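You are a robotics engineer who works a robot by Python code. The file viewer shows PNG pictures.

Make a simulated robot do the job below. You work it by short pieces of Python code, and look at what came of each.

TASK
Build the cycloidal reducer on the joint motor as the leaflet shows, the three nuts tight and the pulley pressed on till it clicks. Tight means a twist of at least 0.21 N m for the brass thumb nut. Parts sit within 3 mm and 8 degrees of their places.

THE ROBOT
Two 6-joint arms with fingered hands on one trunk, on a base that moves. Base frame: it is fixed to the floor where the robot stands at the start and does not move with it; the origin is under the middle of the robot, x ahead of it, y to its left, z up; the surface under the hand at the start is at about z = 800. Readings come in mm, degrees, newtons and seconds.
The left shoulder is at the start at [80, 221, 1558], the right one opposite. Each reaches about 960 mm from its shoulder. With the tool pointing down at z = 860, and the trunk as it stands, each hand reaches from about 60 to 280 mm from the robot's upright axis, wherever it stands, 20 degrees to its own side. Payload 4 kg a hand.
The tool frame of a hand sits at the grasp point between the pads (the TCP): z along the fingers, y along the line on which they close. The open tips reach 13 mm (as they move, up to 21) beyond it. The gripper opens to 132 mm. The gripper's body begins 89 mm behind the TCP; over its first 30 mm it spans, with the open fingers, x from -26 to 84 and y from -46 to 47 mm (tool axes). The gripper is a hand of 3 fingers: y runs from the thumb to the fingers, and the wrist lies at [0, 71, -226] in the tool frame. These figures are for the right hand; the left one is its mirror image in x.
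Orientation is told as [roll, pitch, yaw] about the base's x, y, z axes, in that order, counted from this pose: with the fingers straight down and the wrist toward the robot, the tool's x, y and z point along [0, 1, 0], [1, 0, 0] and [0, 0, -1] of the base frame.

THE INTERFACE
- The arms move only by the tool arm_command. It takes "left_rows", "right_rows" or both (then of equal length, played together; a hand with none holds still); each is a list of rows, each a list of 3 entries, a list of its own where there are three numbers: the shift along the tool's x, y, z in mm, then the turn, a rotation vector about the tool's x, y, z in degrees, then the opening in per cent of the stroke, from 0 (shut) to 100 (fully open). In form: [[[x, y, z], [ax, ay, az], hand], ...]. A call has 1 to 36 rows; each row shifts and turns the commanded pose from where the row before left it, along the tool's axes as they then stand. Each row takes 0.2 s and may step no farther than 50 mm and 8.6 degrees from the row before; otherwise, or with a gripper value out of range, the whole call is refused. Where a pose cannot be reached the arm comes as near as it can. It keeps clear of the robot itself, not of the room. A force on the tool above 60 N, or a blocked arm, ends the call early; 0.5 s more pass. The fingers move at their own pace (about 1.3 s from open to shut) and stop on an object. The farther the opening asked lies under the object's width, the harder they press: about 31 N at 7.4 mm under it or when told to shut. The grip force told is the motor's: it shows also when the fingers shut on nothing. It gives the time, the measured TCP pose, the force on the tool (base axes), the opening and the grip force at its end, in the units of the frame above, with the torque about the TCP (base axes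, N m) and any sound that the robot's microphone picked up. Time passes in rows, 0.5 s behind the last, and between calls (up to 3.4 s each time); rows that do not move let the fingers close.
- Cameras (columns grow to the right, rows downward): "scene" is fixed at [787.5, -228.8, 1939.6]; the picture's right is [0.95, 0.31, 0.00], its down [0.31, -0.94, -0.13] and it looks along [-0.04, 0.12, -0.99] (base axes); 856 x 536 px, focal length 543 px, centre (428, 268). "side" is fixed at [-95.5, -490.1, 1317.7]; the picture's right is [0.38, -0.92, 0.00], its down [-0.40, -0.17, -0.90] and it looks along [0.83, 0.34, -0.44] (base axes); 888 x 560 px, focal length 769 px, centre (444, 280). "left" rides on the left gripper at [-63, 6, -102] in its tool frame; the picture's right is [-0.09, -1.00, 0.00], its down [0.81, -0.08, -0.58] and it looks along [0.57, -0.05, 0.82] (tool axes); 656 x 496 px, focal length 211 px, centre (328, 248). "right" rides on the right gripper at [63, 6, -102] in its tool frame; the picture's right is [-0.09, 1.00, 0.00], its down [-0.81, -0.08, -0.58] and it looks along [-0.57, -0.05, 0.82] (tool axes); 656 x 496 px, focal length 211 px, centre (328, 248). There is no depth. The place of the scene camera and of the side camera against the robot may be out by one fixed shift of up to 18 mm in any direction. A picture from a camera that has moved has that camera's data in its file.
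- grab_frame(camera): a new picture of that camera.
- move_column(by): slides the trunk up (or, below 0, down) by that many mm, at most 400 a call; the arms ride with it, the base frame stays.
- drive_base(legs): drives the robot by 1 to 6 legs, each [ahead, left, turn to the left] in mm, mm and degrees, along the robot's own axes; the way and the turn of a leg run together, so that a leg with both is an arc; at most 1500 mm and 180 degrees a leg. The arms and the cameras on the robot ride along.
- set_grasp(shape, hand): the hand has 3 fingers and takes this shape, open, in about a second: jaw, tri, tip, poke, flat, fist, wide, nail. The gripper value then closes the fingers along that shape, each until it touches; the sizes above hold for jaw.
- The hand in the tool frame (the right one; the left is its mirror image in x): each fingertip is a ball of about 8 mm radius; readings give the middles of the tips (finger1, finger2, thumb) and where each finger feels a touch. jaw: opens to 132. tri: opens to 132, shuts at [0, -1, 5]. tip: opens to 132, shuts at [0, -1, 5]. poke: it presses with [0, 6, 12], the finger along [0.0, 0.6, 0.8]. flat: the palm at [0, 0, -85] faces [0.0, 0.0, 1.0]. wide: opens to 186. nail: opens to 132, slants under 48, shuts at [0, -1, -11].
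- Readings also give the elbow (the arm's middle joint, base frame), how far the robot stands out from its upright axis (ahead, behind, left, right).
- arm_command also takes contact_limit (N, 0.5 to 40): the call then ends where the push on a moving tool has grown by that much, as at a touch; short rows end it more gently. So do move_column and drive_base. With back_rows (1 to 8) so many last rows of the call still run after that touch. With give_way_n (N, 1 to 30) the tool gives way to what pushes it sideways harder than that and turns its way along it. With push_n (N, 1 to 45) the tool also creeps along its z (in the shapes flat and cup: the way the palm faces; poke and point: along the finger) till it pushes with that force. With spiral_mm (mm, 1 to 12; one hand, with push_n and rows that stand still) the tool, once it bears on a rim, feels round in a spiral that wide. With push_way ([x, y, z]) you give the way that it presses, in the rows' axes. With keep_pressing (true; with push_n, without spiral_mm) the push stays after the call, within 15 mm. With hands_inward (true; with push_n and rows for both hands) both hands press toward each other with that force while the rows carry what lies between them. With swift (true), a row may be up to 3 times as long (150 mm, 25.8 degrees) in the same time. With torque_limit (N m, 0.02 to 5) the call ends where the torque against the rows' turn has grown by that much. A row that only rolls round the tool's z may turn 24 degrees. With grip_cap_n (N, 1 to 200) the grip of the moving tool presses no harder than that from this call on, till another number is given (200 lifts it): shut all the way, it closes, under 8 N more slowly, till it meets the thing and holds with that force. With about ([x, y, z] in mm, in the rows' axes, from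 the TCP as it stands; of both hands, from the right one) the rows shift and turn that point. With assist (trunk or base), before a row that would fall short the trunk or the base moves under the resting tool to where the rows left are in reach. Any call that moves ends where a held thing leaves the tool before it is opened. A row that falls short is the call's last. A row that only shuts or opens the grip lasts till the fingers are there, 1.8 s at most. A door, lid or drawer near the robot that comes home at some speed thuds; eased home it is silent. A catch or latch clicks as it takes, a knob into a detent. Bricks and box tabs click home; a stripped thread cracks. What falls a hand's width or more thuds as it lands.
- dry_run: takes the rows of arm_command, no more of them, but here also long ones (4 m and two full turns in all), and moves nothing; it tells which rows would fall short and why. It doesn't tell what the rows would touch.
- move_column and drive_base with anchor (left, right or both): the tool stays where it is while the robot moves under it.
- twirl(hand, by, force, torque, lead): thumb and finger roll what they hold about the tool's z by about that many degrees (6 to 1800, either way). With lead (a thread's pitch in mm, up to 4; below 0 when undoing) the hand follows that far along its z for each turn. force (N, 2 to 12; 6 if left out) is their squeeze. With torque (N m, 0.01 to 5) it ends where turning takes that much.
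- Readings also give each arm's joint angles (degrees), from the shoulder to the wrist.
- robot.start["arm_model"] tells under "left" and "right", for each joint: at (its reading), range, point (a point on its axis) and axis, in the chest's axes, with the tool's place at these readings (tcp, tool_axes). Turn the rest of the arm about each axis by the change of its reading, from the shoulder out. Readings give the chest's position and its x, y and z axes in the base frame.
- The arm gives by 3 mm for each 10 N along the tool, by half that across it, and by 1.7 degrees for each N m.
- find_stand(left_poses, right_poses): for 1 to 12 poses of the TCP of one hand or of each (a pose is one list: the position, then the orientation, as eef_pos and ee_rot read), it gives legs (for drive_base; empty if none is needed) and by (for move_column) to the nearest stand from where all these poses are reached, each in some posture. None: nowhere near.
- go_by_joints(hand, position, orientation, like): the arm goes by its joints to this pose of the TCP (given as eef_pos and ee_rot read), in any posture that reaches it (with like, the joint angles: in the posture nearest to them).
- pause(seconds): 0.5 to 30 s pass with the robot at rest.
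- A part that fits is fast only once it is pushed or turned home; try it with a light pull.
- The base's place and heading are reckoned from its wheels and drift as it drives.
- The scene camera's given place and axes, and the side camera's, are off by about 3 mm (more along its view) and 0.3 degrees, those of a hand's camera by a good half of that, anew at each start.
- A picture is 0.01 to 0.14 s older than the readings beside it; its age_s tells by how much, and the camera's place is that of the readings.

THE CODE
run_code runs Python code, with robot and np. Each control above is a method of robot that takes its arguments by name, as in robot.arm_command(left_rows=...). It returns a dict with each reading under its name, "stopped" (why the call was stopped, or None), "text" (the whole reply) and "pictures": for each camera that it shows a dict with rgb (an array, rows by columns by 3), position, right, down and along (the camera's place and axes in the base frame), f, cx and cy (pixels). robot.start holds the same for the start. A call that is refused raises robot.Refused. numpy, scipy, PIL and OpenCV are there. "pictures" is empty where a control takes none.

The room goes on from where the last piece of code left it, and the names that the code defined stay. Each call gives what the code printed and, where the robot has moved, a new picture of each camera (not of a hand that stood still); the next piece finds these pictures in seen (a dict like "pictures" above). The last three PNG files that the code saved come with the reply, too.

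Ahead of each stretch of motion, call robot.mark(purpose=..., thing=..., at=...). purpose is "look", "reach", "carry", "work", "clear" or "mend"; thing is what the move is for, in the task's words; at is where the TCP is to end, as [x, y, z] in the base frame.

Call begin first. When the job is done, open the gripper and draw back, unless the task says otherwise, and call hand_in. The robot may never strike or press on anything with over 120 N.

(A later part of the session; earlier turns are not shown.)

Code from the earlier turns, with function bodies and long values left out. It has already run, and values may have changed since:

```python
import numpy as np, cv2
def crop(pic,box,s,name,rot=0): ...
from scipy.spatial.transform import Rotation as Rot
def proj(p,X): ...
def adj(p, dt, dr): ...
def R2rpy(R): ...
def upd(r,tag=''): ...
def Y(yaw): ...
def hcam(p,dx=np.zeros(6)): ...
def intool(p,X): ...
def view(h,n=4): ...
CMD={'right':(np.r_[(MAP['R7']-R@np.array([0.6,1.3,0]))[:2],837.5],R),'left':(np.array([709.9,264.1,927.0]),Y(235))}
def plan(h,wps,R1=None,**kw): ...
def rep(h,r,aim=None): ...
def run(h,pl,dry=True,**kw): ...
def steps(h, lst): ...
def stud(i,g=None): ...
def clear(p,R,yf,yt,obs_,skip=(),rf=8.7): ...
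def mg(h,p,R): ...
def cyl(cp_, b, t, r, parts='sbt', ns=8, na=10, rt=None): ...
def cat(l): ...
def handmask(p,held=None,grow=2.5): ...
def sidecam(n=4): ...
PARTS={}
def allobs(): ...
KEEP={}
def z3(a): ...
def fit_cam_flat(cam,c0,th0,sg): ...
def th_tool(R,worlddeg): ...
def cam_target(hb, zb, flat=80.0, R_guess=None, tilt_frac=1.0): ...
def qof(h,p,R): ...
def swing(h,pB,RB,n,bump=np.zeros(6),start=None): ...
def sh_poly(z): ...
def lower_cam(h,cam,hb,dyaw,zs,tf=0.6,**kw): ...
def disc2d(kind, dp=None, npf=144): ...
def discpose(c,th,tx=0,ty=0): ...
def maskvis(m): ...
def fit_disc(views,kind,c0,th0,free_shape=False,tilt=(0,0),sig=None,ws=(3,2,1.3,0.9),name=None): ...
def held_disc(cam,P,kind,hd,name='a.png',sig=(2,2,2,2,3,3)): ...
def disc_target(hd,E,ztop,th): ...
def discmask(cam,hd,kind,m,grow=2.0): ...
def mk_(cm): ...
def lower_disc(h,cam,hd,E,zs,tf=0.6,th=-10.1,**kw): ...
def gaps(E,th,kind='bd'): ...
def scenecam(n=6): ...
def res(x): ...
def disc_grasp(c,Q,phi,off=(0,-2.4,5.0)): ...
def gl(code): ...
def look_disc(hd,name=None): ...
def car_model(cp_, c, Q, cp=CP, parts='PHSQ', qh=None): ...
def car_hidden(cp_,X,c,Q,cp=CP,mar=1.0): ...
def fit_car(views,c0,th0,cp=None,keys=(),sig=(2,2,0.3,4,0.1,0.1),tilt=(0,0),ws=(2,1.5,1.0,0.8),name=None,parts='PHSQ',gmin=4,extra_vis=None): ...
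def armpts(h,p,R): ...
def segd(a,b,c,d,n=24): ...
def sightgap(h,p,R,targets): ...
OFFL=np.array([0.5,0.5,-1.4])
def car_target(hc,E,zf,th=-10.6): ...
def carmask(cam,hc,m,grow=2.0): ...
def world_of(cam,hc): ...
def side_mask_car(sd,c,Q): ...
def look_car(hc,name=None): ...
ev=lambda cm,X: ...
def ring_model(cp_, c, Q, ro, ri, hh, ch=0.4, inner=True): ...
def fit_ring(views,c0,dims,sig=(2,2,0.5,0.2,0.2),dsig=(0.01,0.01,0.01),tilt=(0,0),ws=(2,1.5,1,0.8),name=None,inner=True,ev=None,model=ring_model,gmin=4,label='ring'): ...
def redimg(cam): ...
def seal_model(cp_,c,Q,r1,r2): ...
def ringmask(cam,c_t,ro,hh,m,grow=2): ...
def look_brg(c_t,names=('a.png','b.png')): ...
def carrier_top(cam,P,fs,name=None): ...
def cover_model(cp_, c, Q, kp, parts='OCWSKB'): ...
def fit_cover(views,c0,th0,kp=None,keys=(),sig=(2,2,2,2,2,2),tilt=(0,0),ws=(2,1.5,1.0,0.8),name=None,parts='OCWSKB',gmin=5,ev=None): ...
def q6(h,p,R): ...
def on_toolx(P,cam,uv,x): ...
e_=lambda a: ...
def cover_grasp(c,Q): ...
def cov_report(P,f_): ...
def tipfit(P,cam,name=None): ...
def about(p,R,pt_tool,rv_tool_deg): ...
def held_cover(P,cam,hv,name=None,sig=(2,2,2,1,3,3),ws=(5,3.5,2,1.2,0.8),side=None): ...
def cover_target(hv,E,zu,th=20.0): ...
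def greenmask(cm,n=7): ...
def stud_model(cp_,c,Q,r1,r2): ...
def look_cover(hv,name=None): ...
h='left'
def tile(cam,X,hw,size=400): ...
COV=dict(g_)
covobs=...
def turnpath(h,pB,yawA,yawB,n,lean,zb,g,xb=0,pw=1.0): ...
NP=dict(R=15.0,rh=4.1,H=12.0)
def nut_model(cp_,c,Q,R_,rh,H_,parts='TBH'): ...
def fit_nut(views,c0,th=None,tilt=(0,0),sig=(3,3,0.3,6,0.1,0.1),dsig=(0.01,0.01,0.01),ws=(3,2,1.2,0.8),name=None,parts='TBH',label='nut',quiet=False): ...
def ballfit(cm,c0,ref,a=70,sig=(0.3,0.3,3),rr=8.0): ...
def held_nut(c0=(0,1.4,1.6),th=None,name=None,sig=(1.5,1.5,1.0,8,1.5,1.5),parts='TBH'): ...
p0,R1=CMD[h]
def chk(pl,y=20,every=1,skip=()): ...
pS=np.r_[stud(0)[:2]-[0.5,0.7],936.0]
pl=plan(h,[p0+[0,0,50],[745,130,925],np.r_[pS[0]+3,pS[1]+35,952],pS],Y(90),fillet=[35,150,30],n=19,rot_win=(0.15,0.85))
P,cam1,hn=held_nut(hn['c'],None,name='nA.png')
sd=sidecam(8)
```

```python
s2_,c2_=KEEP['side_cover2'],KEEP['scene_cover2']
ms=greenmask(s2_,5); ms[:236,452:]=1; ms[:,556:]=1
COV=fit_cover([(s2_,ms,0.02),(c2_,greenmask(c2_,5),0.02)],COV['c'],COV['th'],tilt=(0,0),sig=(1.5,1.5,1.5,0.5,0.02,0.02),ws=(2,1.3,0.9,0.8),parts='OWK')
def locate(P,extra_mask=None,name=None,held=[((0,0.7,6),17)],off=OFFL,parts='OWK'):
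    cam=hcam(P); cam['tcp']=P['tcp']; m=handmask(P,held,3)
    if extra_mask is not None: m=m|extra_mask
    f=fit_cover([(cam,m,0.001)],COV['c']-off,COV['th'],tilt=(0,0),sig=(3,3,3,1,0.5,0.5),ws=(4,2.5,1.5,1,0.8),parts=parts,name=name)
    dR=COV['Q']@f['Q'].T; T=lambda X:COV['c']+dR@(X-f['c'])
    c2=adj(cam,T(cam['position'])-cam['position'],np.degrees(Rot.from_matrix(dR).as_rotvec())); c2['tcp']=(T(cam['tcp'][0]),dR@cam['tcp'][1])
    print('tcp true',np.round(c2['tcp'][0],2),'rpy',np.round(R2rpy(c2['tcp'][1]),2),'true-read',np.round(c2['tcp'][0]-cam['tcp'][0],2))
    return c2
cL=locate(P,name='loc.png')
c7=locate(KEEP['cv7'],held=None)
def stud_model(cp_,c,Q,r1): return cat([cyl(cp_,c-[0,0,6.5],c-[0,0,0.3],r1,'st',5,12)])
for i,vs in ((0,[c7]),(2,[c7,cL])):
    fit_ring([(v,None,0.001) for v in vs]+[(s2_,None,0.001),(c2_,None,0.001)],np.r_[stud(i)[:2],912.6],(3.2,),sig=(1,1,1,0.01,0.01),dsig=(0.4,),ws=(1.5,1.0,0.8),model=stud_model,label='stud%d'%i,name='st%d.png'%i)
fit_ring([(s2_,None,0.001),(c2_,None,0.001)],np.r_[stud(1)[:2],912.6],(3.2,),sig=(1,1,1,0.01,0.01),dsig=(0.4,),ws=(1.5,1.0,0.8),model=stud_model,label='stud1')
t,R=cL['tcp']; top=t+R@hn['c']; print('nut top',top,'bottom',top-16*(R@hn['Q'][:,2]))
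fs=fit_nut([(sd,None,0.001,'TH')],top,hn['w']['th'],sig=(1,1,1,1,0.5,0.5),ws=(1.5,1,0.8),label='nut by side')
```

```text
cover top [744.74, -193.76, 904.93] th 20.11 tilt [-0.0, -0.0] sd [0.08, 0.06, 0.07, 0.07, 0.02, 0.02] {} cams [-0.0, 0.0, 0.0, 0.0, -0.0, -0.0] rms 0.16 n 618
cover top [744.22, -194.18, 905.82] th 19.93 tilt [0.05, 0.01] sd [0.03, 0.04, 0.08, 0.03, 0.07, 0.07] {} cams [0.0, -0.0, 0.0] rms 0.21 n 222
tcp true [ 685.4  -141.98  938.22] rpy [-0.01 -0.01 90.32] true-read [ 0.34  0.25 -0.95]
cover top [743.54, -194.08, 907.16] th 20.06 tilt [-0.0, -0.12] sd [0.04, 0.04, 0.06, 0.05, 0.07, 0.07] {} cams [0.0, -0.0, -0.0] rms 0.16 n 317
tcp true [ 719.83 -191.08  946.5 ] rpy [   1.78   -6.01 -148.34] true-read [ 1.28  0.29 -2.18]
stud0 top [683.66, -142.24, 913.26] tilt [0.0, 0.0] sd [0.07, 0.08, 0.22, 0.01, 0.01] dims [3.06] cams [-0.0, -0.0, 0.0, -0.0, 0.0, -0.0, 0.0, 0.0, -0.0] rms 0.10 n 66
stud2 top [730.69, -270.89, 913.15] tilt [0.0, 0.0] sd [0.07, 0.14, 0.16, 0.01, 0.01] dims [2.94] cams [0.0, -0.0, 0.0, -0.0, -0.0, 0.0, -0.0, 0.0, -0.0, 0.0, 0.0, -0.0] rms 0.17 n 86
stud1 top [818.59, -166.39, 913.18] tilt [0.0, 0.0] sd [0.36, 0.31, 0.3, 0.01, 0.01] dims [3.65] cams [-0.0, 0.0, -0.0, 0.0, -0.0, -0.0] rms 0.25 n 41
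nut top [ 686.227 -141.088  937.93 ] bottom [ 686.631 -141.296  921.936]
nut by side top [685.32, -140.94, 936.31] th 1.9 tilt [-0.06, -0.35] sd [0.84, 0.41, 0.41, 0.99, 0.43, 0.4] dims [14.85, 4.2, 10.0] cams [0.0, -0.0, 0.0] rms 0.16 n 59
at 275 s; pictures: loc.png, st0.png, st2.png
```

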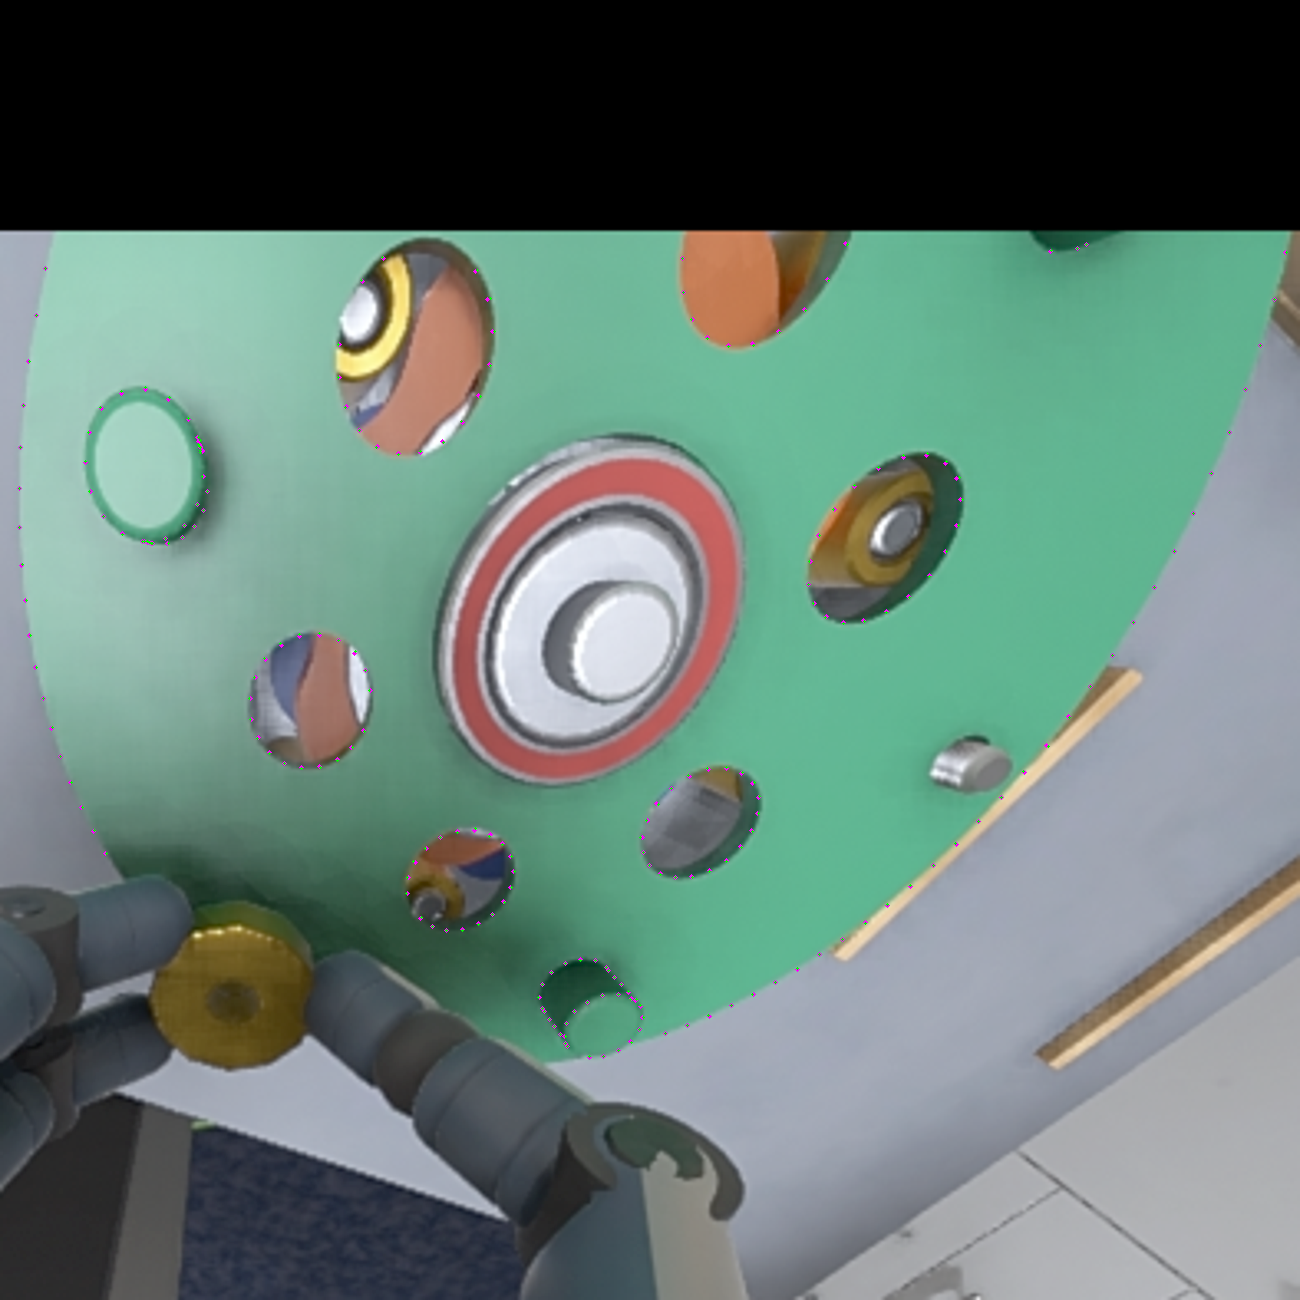

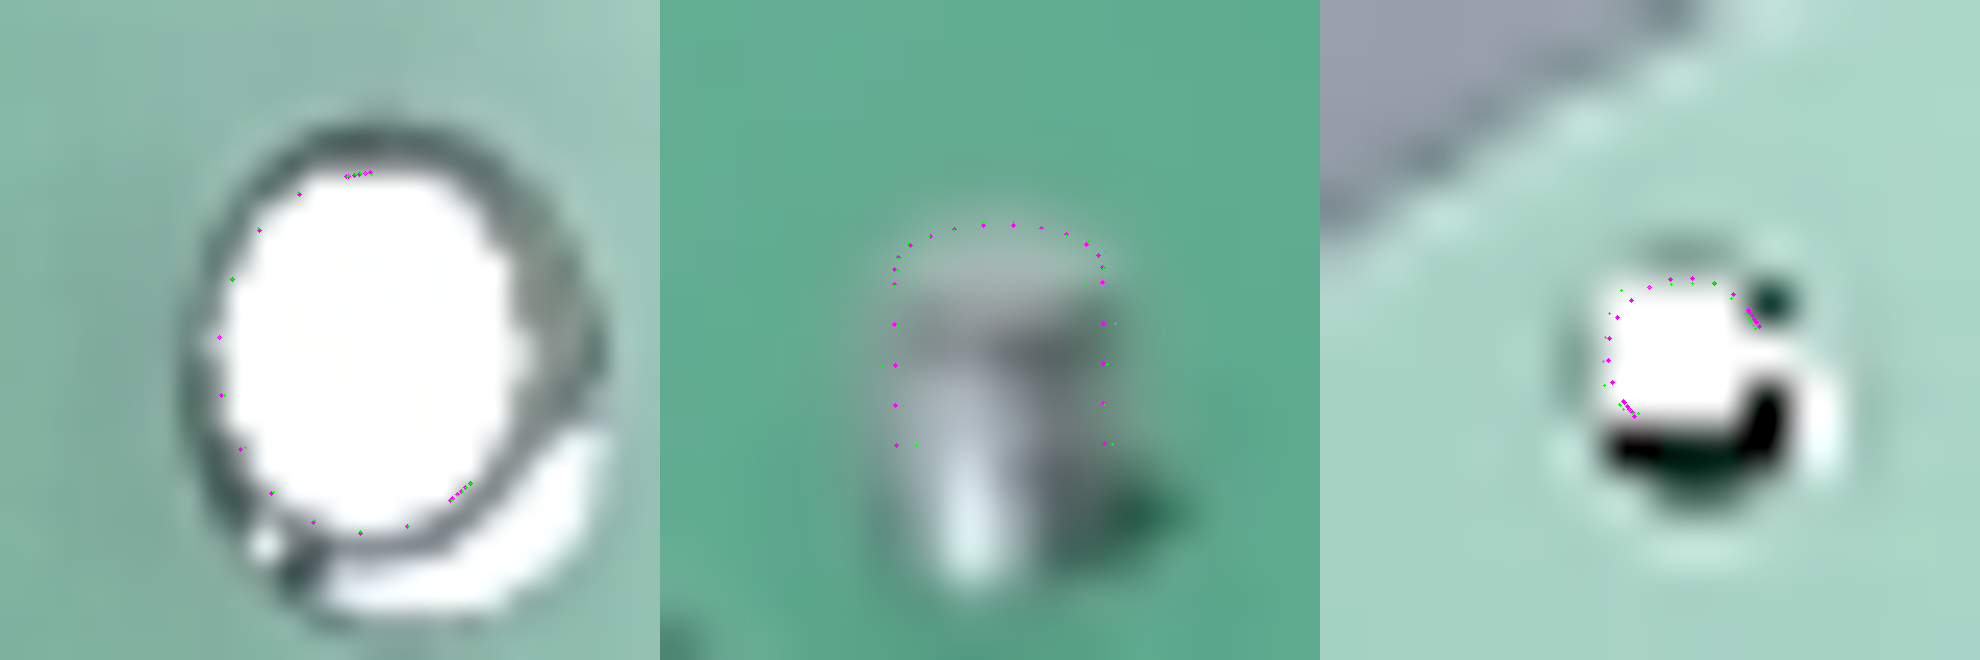

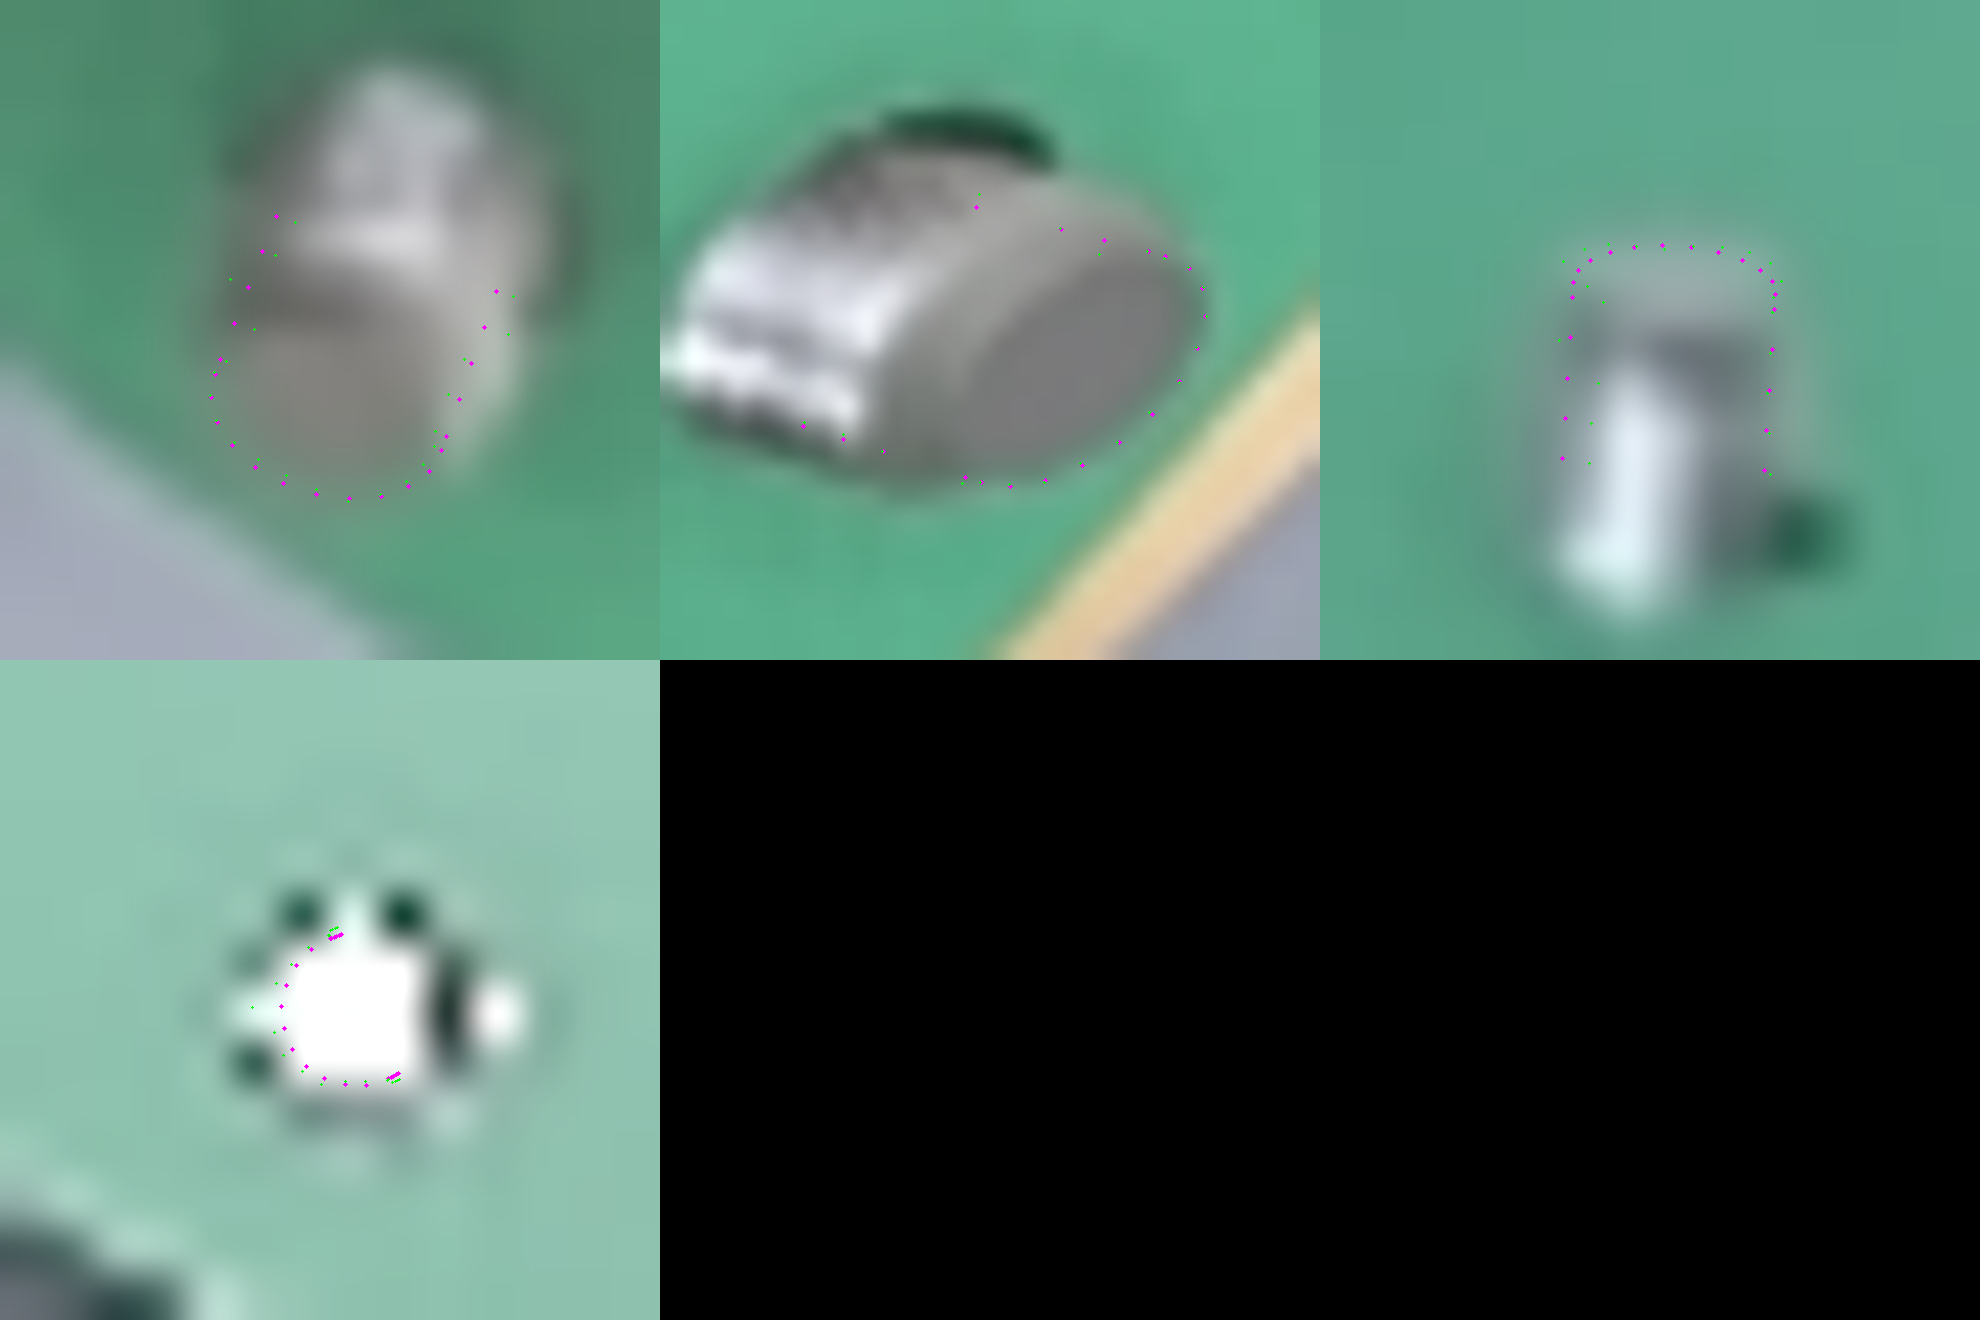

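```python
STD=[np.array([683.75,-142.2,913.0]),np.array([818.6,-166.3,913.0]),np.array([730.6,-270.85,913.0])]
NP.update(R=15.0)
p0,R1=CMD[h]; d=np.array([-1.6,-1.15,0])
lst=[(p0+d*0.8+[0,0,-2.5],R1,0),(p0+d+[0,0,-5],R1,0)]+[(p0+d+[0,0,-z],R1,0) for z in np.arange(6.5,16.6,1.25)]
robot.mark(purpose='carry',thing='brass thumb nut',at=[float(STD[0][0]),float(STD[0][1]),926.0])
r=run(h,steps(h,lst),contact_limit=3)
print(r['text'][:200])
def look_nut(i,c0=(0,0.9,1.7),name='nut.png',show=True,xm=None):
    P=view(h); cL=locate(P,extra_mask=xm); t,R=cL['tcp']; sd=sidecam(8); m=handmask(P,None,0.5)
    f=fit_nut([(cL,m,0.001)],t+R@np.array(c0,float),None,sig=(2,2,2,8,1.5,1.5),ws=(2.5,1.8,1.2,0.8),label='nut by hand')
    f=fit_nut([(cL,m,0.05),(sd,None,0.1,'TH')],f['c'],f['th'],sig=(2,2,2,8,2,2),ws=(2,1.2,0.8),name=name,label='nut by both')
    b=f['c']-16*f['Q'][:,2]; print('in tool',np.round(intool(cL,f['c']),2),'top-stud',np.round(f['c'][:2]-STD[i][:2],2),'bottom-stud',np.round(b-STD[i],2),'above cover %.2f'%(b[2]-904.93))
    if show:
        u,v=proj(sd,STD[i]).astype(int); crop(sd,(u-45,v-50,u+45,v+30),11,'side.png')
    return P,cL,f,sd
P,cL,f,sd=look_nut(0)
```

```text
t 277.4 left meas [683.2, -143.9, 928.5] rpy [0.0, -0.1, 90.2] meas-aim [1.3, 0.1, 9.0] F [1.7, 0.5, -0.2] T [0.0, -0.03, 0.01] gap 21.3 grip 7.6 tips [[-11.7, 17.7, 4.3], [11.5, 19.1, 4.0], [0.5, -18.8, 3.6]] STOP stopped in row 7 (left hand): the force on the tool changed by as much as was asked; the commanded pose now lies on the row's line, as far along as the tool got {'left_touch': [[-7.5, 12.6, 4.6], [8.1, 15.6, 5.8], [1.3, -11.6, 3.9]], 'stopped in row 7 (left hand)': "the force on the tool changed by as much as was asked; the commanded pose now lies on the row's line, as far along as the tool got"}
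time_s: 277.4
left_eef_pos: [683.1, -144.0, 928.4]
left_ee_rot: [0.1, -0.1, 90.1]
left_ft_force: [1.7, 0.5, -0.2]
left_wrist_torque: [0.0, -0.03, 0.01]
left_finger_gap: 21.3
left_gripper_force: 7.6
le
cover top [744.08, -194.63, 905.08] th 20.02 tilt [-0.06, 0.13] sd [0.04, 0.04, 0.08, 0.03, 0.06, 0.08] {} cams [0.0, 0.0, 0.0] rms 0.20 n 195
tcp true [ 683.71 -143.12  928.23] rpy [-0.09 -0.12 90.26] true-read [ 0.52  0.74 -0.23]
nut by hand top [683.94, -142.26, 926.54] th 0.1 tilt [-0.31, -1.17] sd [0.28, 0.1, 0.52, 1.69, 0.88, 0.6] dims [15.0, 4.2, 10.0] cams [0.0, 0.0, 0.0] rms 0.14 n 59
nut by both top [683.68, -142.24, 926.06] th -0.2 tilt [-0.5, -1.18] sd [0.09, 0.09, 0.12, 1.51, 0.62, 0.39] dims [15.0, 4.2, 10.0] cams [-0.0, 0.0, -0.0, 0.0, -0.0, 0.0] rms 0.15 n 117
in tool [0.03 0.88 2.17] top-stud [-0.07 -0.04] bottom-stud [ 0.26 -0.18 -2.93] above cover 5.14
at 277 s; pictures: scene, left, side, nut.png, side.png
```

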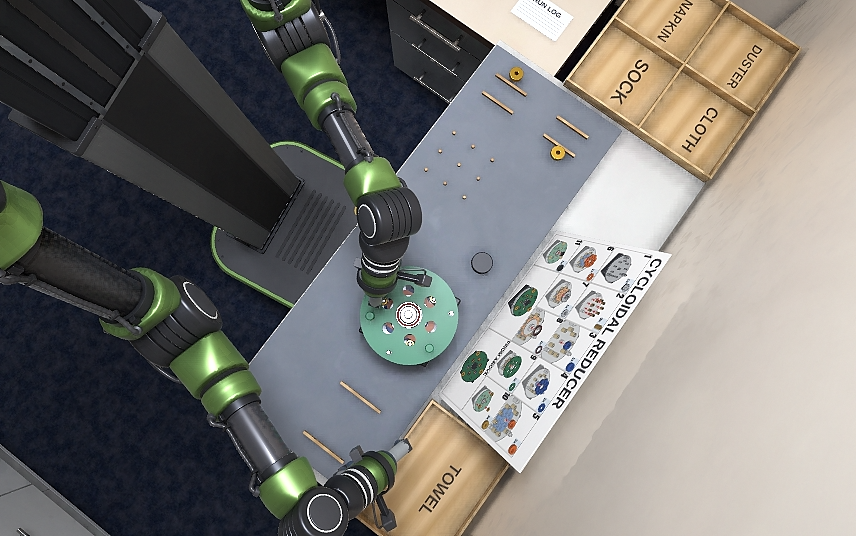

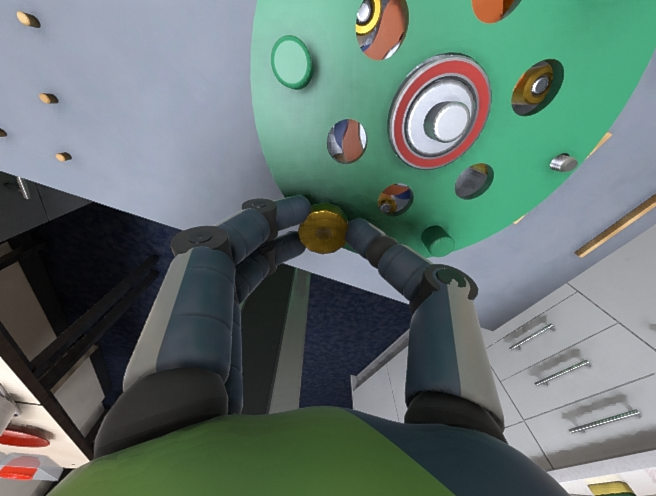

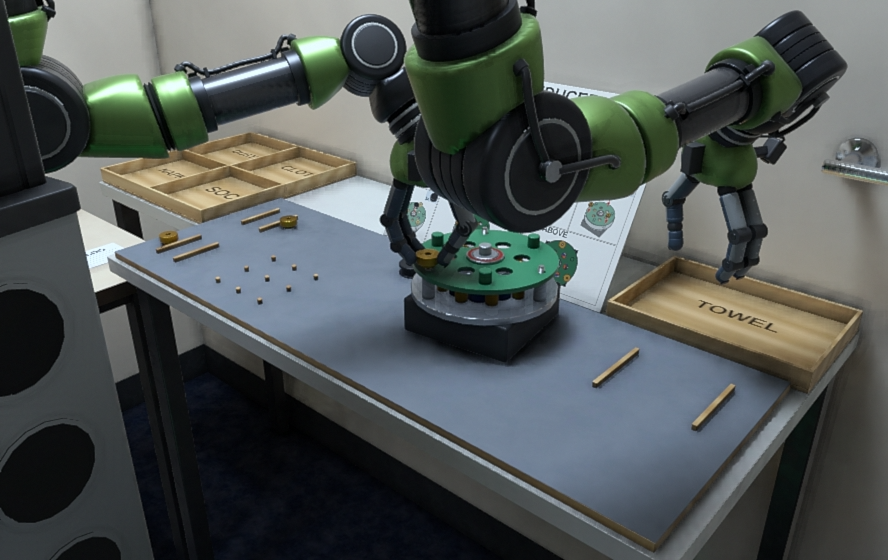

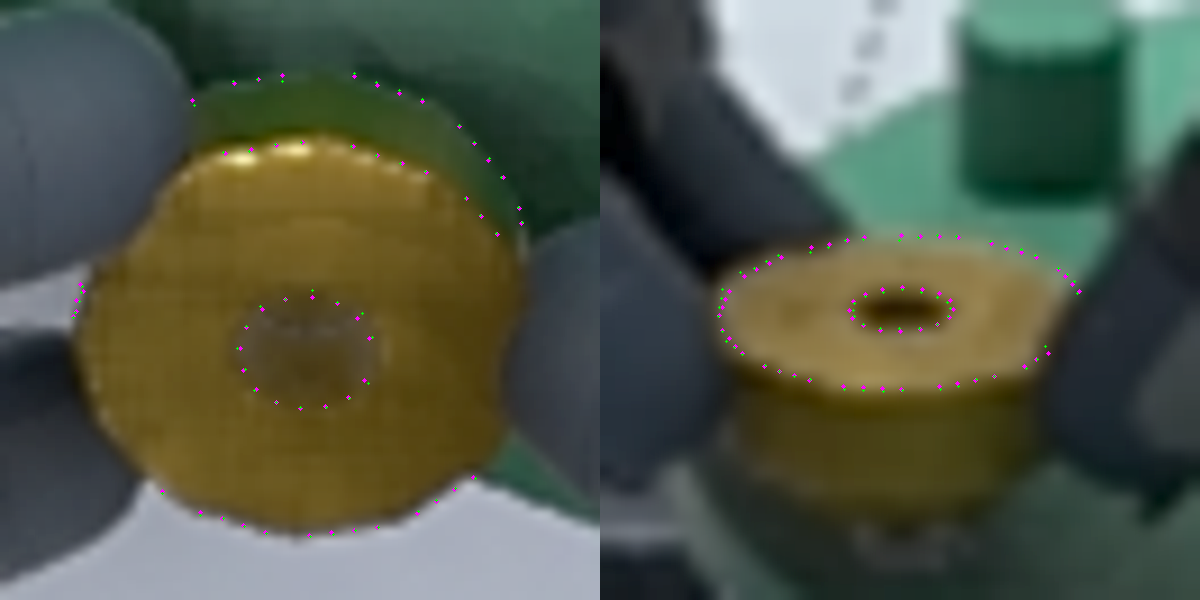

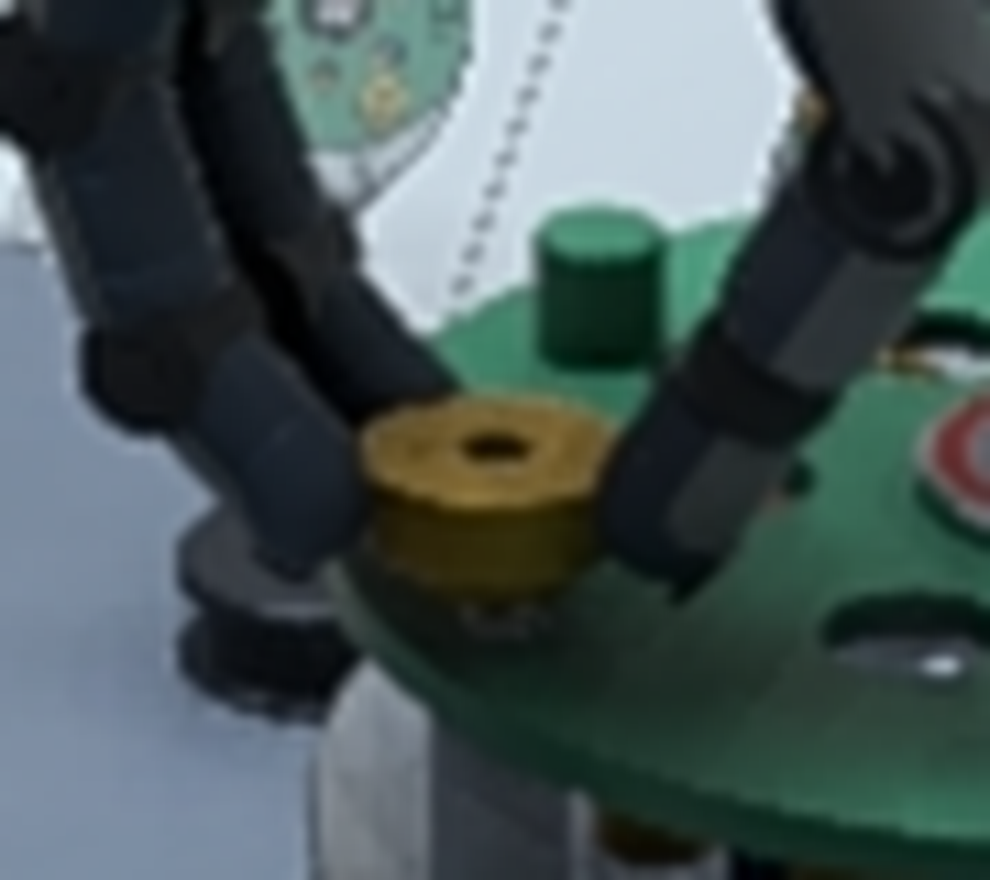

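```python
robot.mark(purpose='work',thing='brass thumb nut',at=[float(STD[0][0]),float(STD[0][1]),923.0])
r=upd(robot.twirl(hand='left',by=360,force=6,torque=0.12,lead=1.5)); rep(h,r)
print(r['text'])
P,cL,f,sd=look_nut(0)
```

```text
t 336.4 left meas [682.0, -141.1, 927.2] rpy [0.2, -0.3, 89.9] F [0.0, 0.4, 0.9] T [0.01, 0.03, 0.02] gap 30.1 grip 0.0 tips [[-11.7, 22.6, 4.6], [12.6, 23.0, 4.8], [0.1, -24.7, 4.7]] {'left_mean force': [-0.44, -0.34, -0.11], 'right_mean force': [0.09, 0.3, -0.06], 'fingers rolled': 360.0, 'strokes': 8}
time_s: 336.4
left_eef_pos: [681.8, -141.8, 927.5]
left_ee_rot: [0.2, -0.3, 89.9]
left_ft_force: [0.0, 0.4, 0.9]
left_mean force: [-0.44, -0.34, -0.11]
left_wrist_torque: [0.01, 0.03, 0.02]
left_finger_gap: 30.1
left_gripper_force: 0.0
left_shape: tip
left_fingertips: [[-11.7, 22.6, 4.6], [12.6, 23.0, 4.8], [0.1, -24.7, 4.7]]
left_joint angles: [-34.0, -1.4, 0.0, 102.4, 28.8, -73.2, 132.4]
left_elbow: [433.6, 166.4, 1126.3]
right_eef_pos: [769.7, -451.2, 946.0]
right_ee_rot: [0.3, 0.1, -131.7]
right_ft_force: [-0.4, 0.5, -0.5]
right_mean force: [0.09, 0.3, -0.06]
right_wrist_torque: [0.03, -0.01, 0.0]
right_finger_gap: 73.2
right_gripper_force: 0.1
right_shape: jaw
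right_fingertips: [[12.3, 42.9, 5.0], [-11.7, 44.5, 5.1], [-0.6, -45.5, 3.7]]
right_joint angles: [23.4, 12.1, 0.0, 88.9, 39.6, -92.9, 103.2]
right_elbow: [434.3, -310.0, 1144.4]
trunk travel left (down, up): [-755.0, 85.0]
robot x, y, heading: [295.2, -17.3, -10.1]
stands out: [618.0, 290.0, 319.0, 469.0]
chest position: [300.2, -20.5, 1502.8]
chest axes: [[0.9849, -0.1732, -0.002], [0.1732, 0.9849, 0.0008], [0.0018, -0.0011, 1.0]]
fingers rolled: 360.0
strokes: 8
cover top [743.32, -193.59, 905.86] th 19.92 tilt [-0.05, -0.01] sd [0.03, 0.04, 0.08, 0.03, 0.06, 0.08] {} cams [0.0, -0.0, 0.0] rms 0.21 n 187
tcp true [ 683.2  -141.5   926.32] rpy [ 0.2  -0.39 90.09] true-read [ 1.25 -0.4  -0.88]
nut by hand top [684.0, -142.36, 925.23] th 37.0 tilt [0.51, -1.01] sd [0.19, 0.07, 0.34, 1.17, 0.57, 0.51] dims [15.0, 4.2, 10.0] cams [0.0, -0.0, 0.0] rms 0.14 n 91
nut by both top [683.74, -142.33, 924.8] th 37.4 tilt [0.3, -1.1] sd [0.09, 0.07, 0.12, 1.18, 0.49, 0.37] dims [15.0, 4.2, 10.0] cams [-0.0, 0.0, -0.0, 0.0, -0.0, 0.0] rms 0.15 n 150
in tool [-0.54 -0.83  1.52] top-stud [-0.01 -0.13] bottom-stud [ 0.3  -0.04 -4.2 ] above cover 3.87
at 336 s; pictures: scene, left, side, nut.png, side.png
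```

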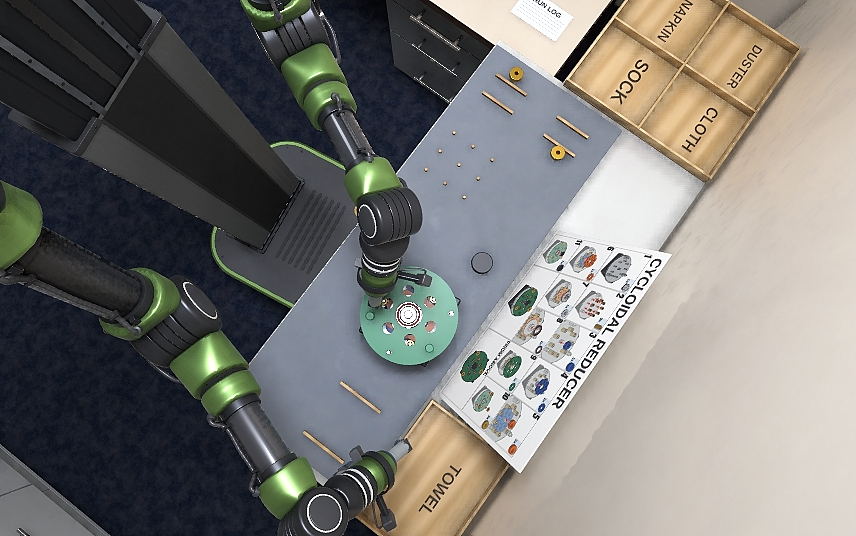

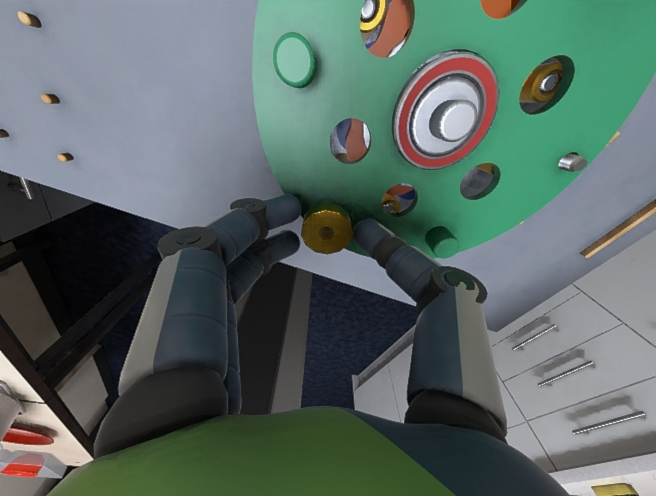

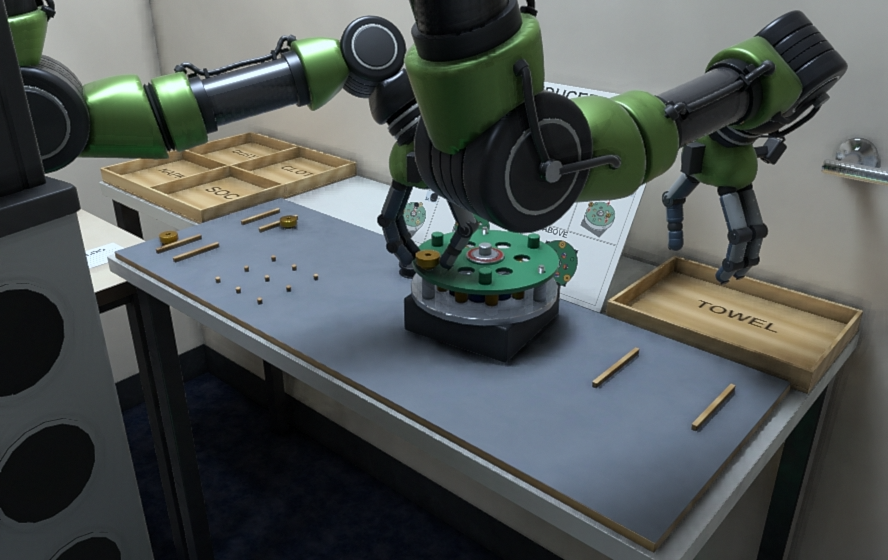

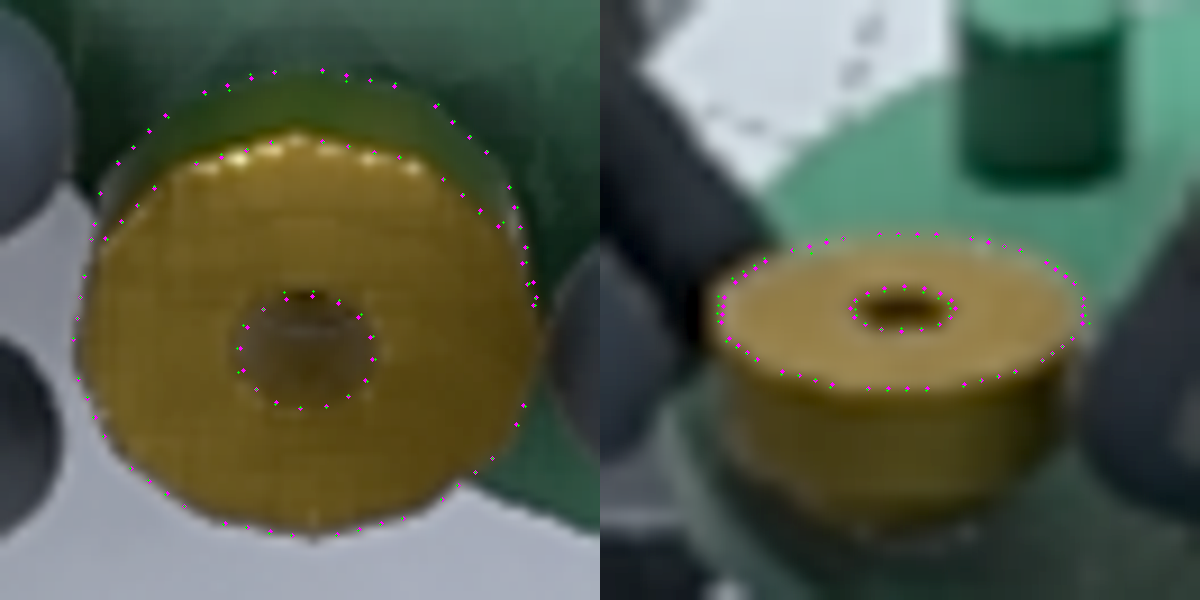

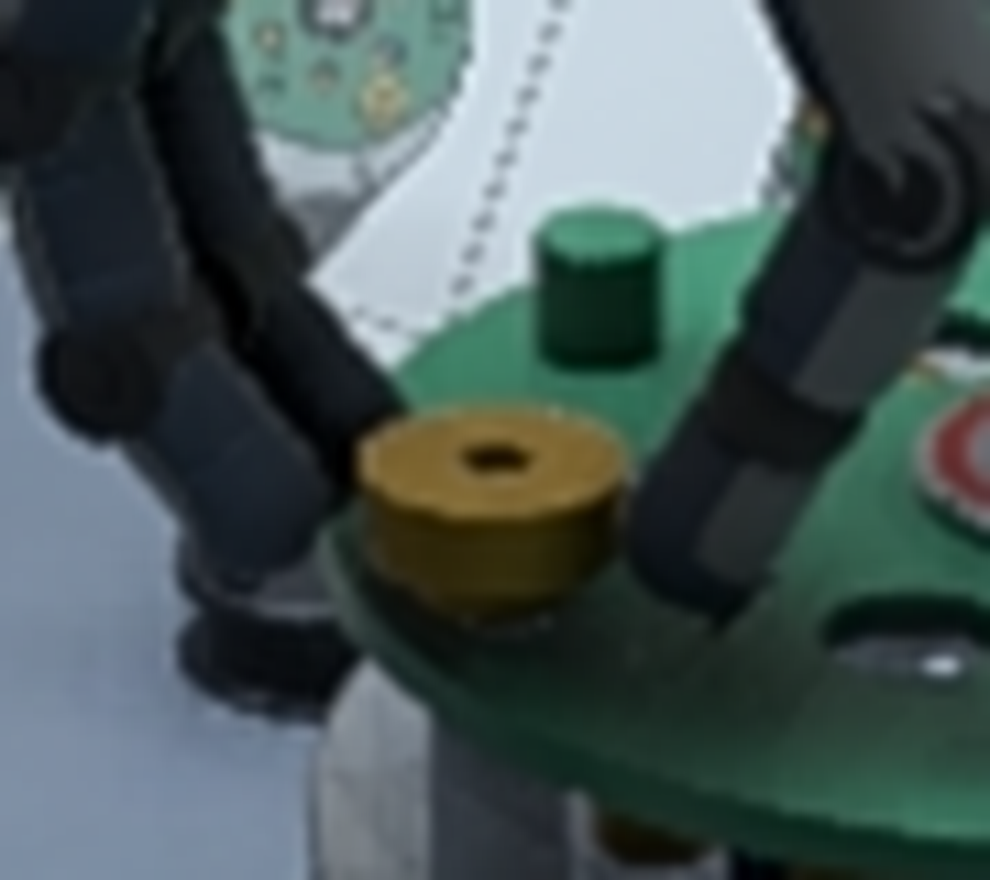

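```python
robot.mark(purpose='work',thing='brass thumb nut',at=[float(STD[0][0]),float(STD[0][1]),922.5])
r=upd(robot.arm_command(left_rows=[[[0,0,0],[0,0,0],17.0]],grip_cap_n=200)); rep(h,r)
r=upd(robot.twirl(hand='left',by=1350,force=9,torque=0.29,lead=1.25)); rep(h,r)
P,cL,f,sd=look_nut(0)
```

```text
t 337.7 left meas [682.0, -143.4, 926.3] rpy [0.2, -0.4, 89.9] F [-0.4, -3.4, 0.0] T [0.04, 0.0, -0.05] gap 26.5 grip 17.8 tips [[-11.5, 18.5, 4.3], [12.1, 15.6, 3.8], [-0.6, -19.3, 3.1]] {'left_mean force': [-0.54, -2.11, -0.02], 'left_touch': [[-9.9, 13.4, 4.2], [8.6, 10.7, 3.6], [-1.9, -13.6, 3.9]], 'right_mean force': [-0.12, -0.16, 0.02]}
t 397.1 left meas [681.9, -142.1, 925.1] rpy [-0.6, -0.4, 39.6] F [-0.2, -0.1, 0.2] T [-0.03, -0.01, 0.01] gap 32.1 grip 0.1 tips [[-12.0, 25.2, 5.5], [11.8, 24.6, 4.8], [-0.2, -26.0, 5.4]] {'left_mean force': [0.36, 0.22, -0.04], 'right_mean force': [0.08, -0.12, 0.04], 'fingers rolled': 470.0, 'strokes': 8}
cover top [742.7, -194.17, 905.82] th 19.84 tilt [0.05, -0.21] sd [0.05, 0.05, 0.07, 0.03, 0.1, 0.09] {} cams [0.0, -0.0, 0.0] rms 0.19 n 169
tcp true [ 683.8  -141.93  924.37] rpy [-0.54 -0.25 39.9 ] true-read [ 1.86  0.13 -0.72]
nut by hand top [683.94, -142.34, 923.74] th 3.7 tilt [-0.44, 0.11] sd [0.13, 0.14, 0.33, 1.33, 0.59, 0.62] dims [15.0, 4.2, 10.0] cams [-0.0, 0.0, -0.0] rms 0.12 n 90
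nut by both top [683.74, -142.13, 923.22] th 3.6 tilt [-0.04, 0.35] sd [0.09, 0.1, 0.17, 1.33, 0.53, 0.53] dims [15.0, 4.2, 10.0] cams [-0.0, 0.0, -0.0, 0.0, -0.0, 0.0] rms 0.14 n 128
in tool [-0.11 -0.18  1.14] top-stud [-0.01  0.07] bottom-stud [-0.11  0.05 -5.78] above cover 2.29
at 397 s; pictures: scene, left, side, nut.png, side.png
```

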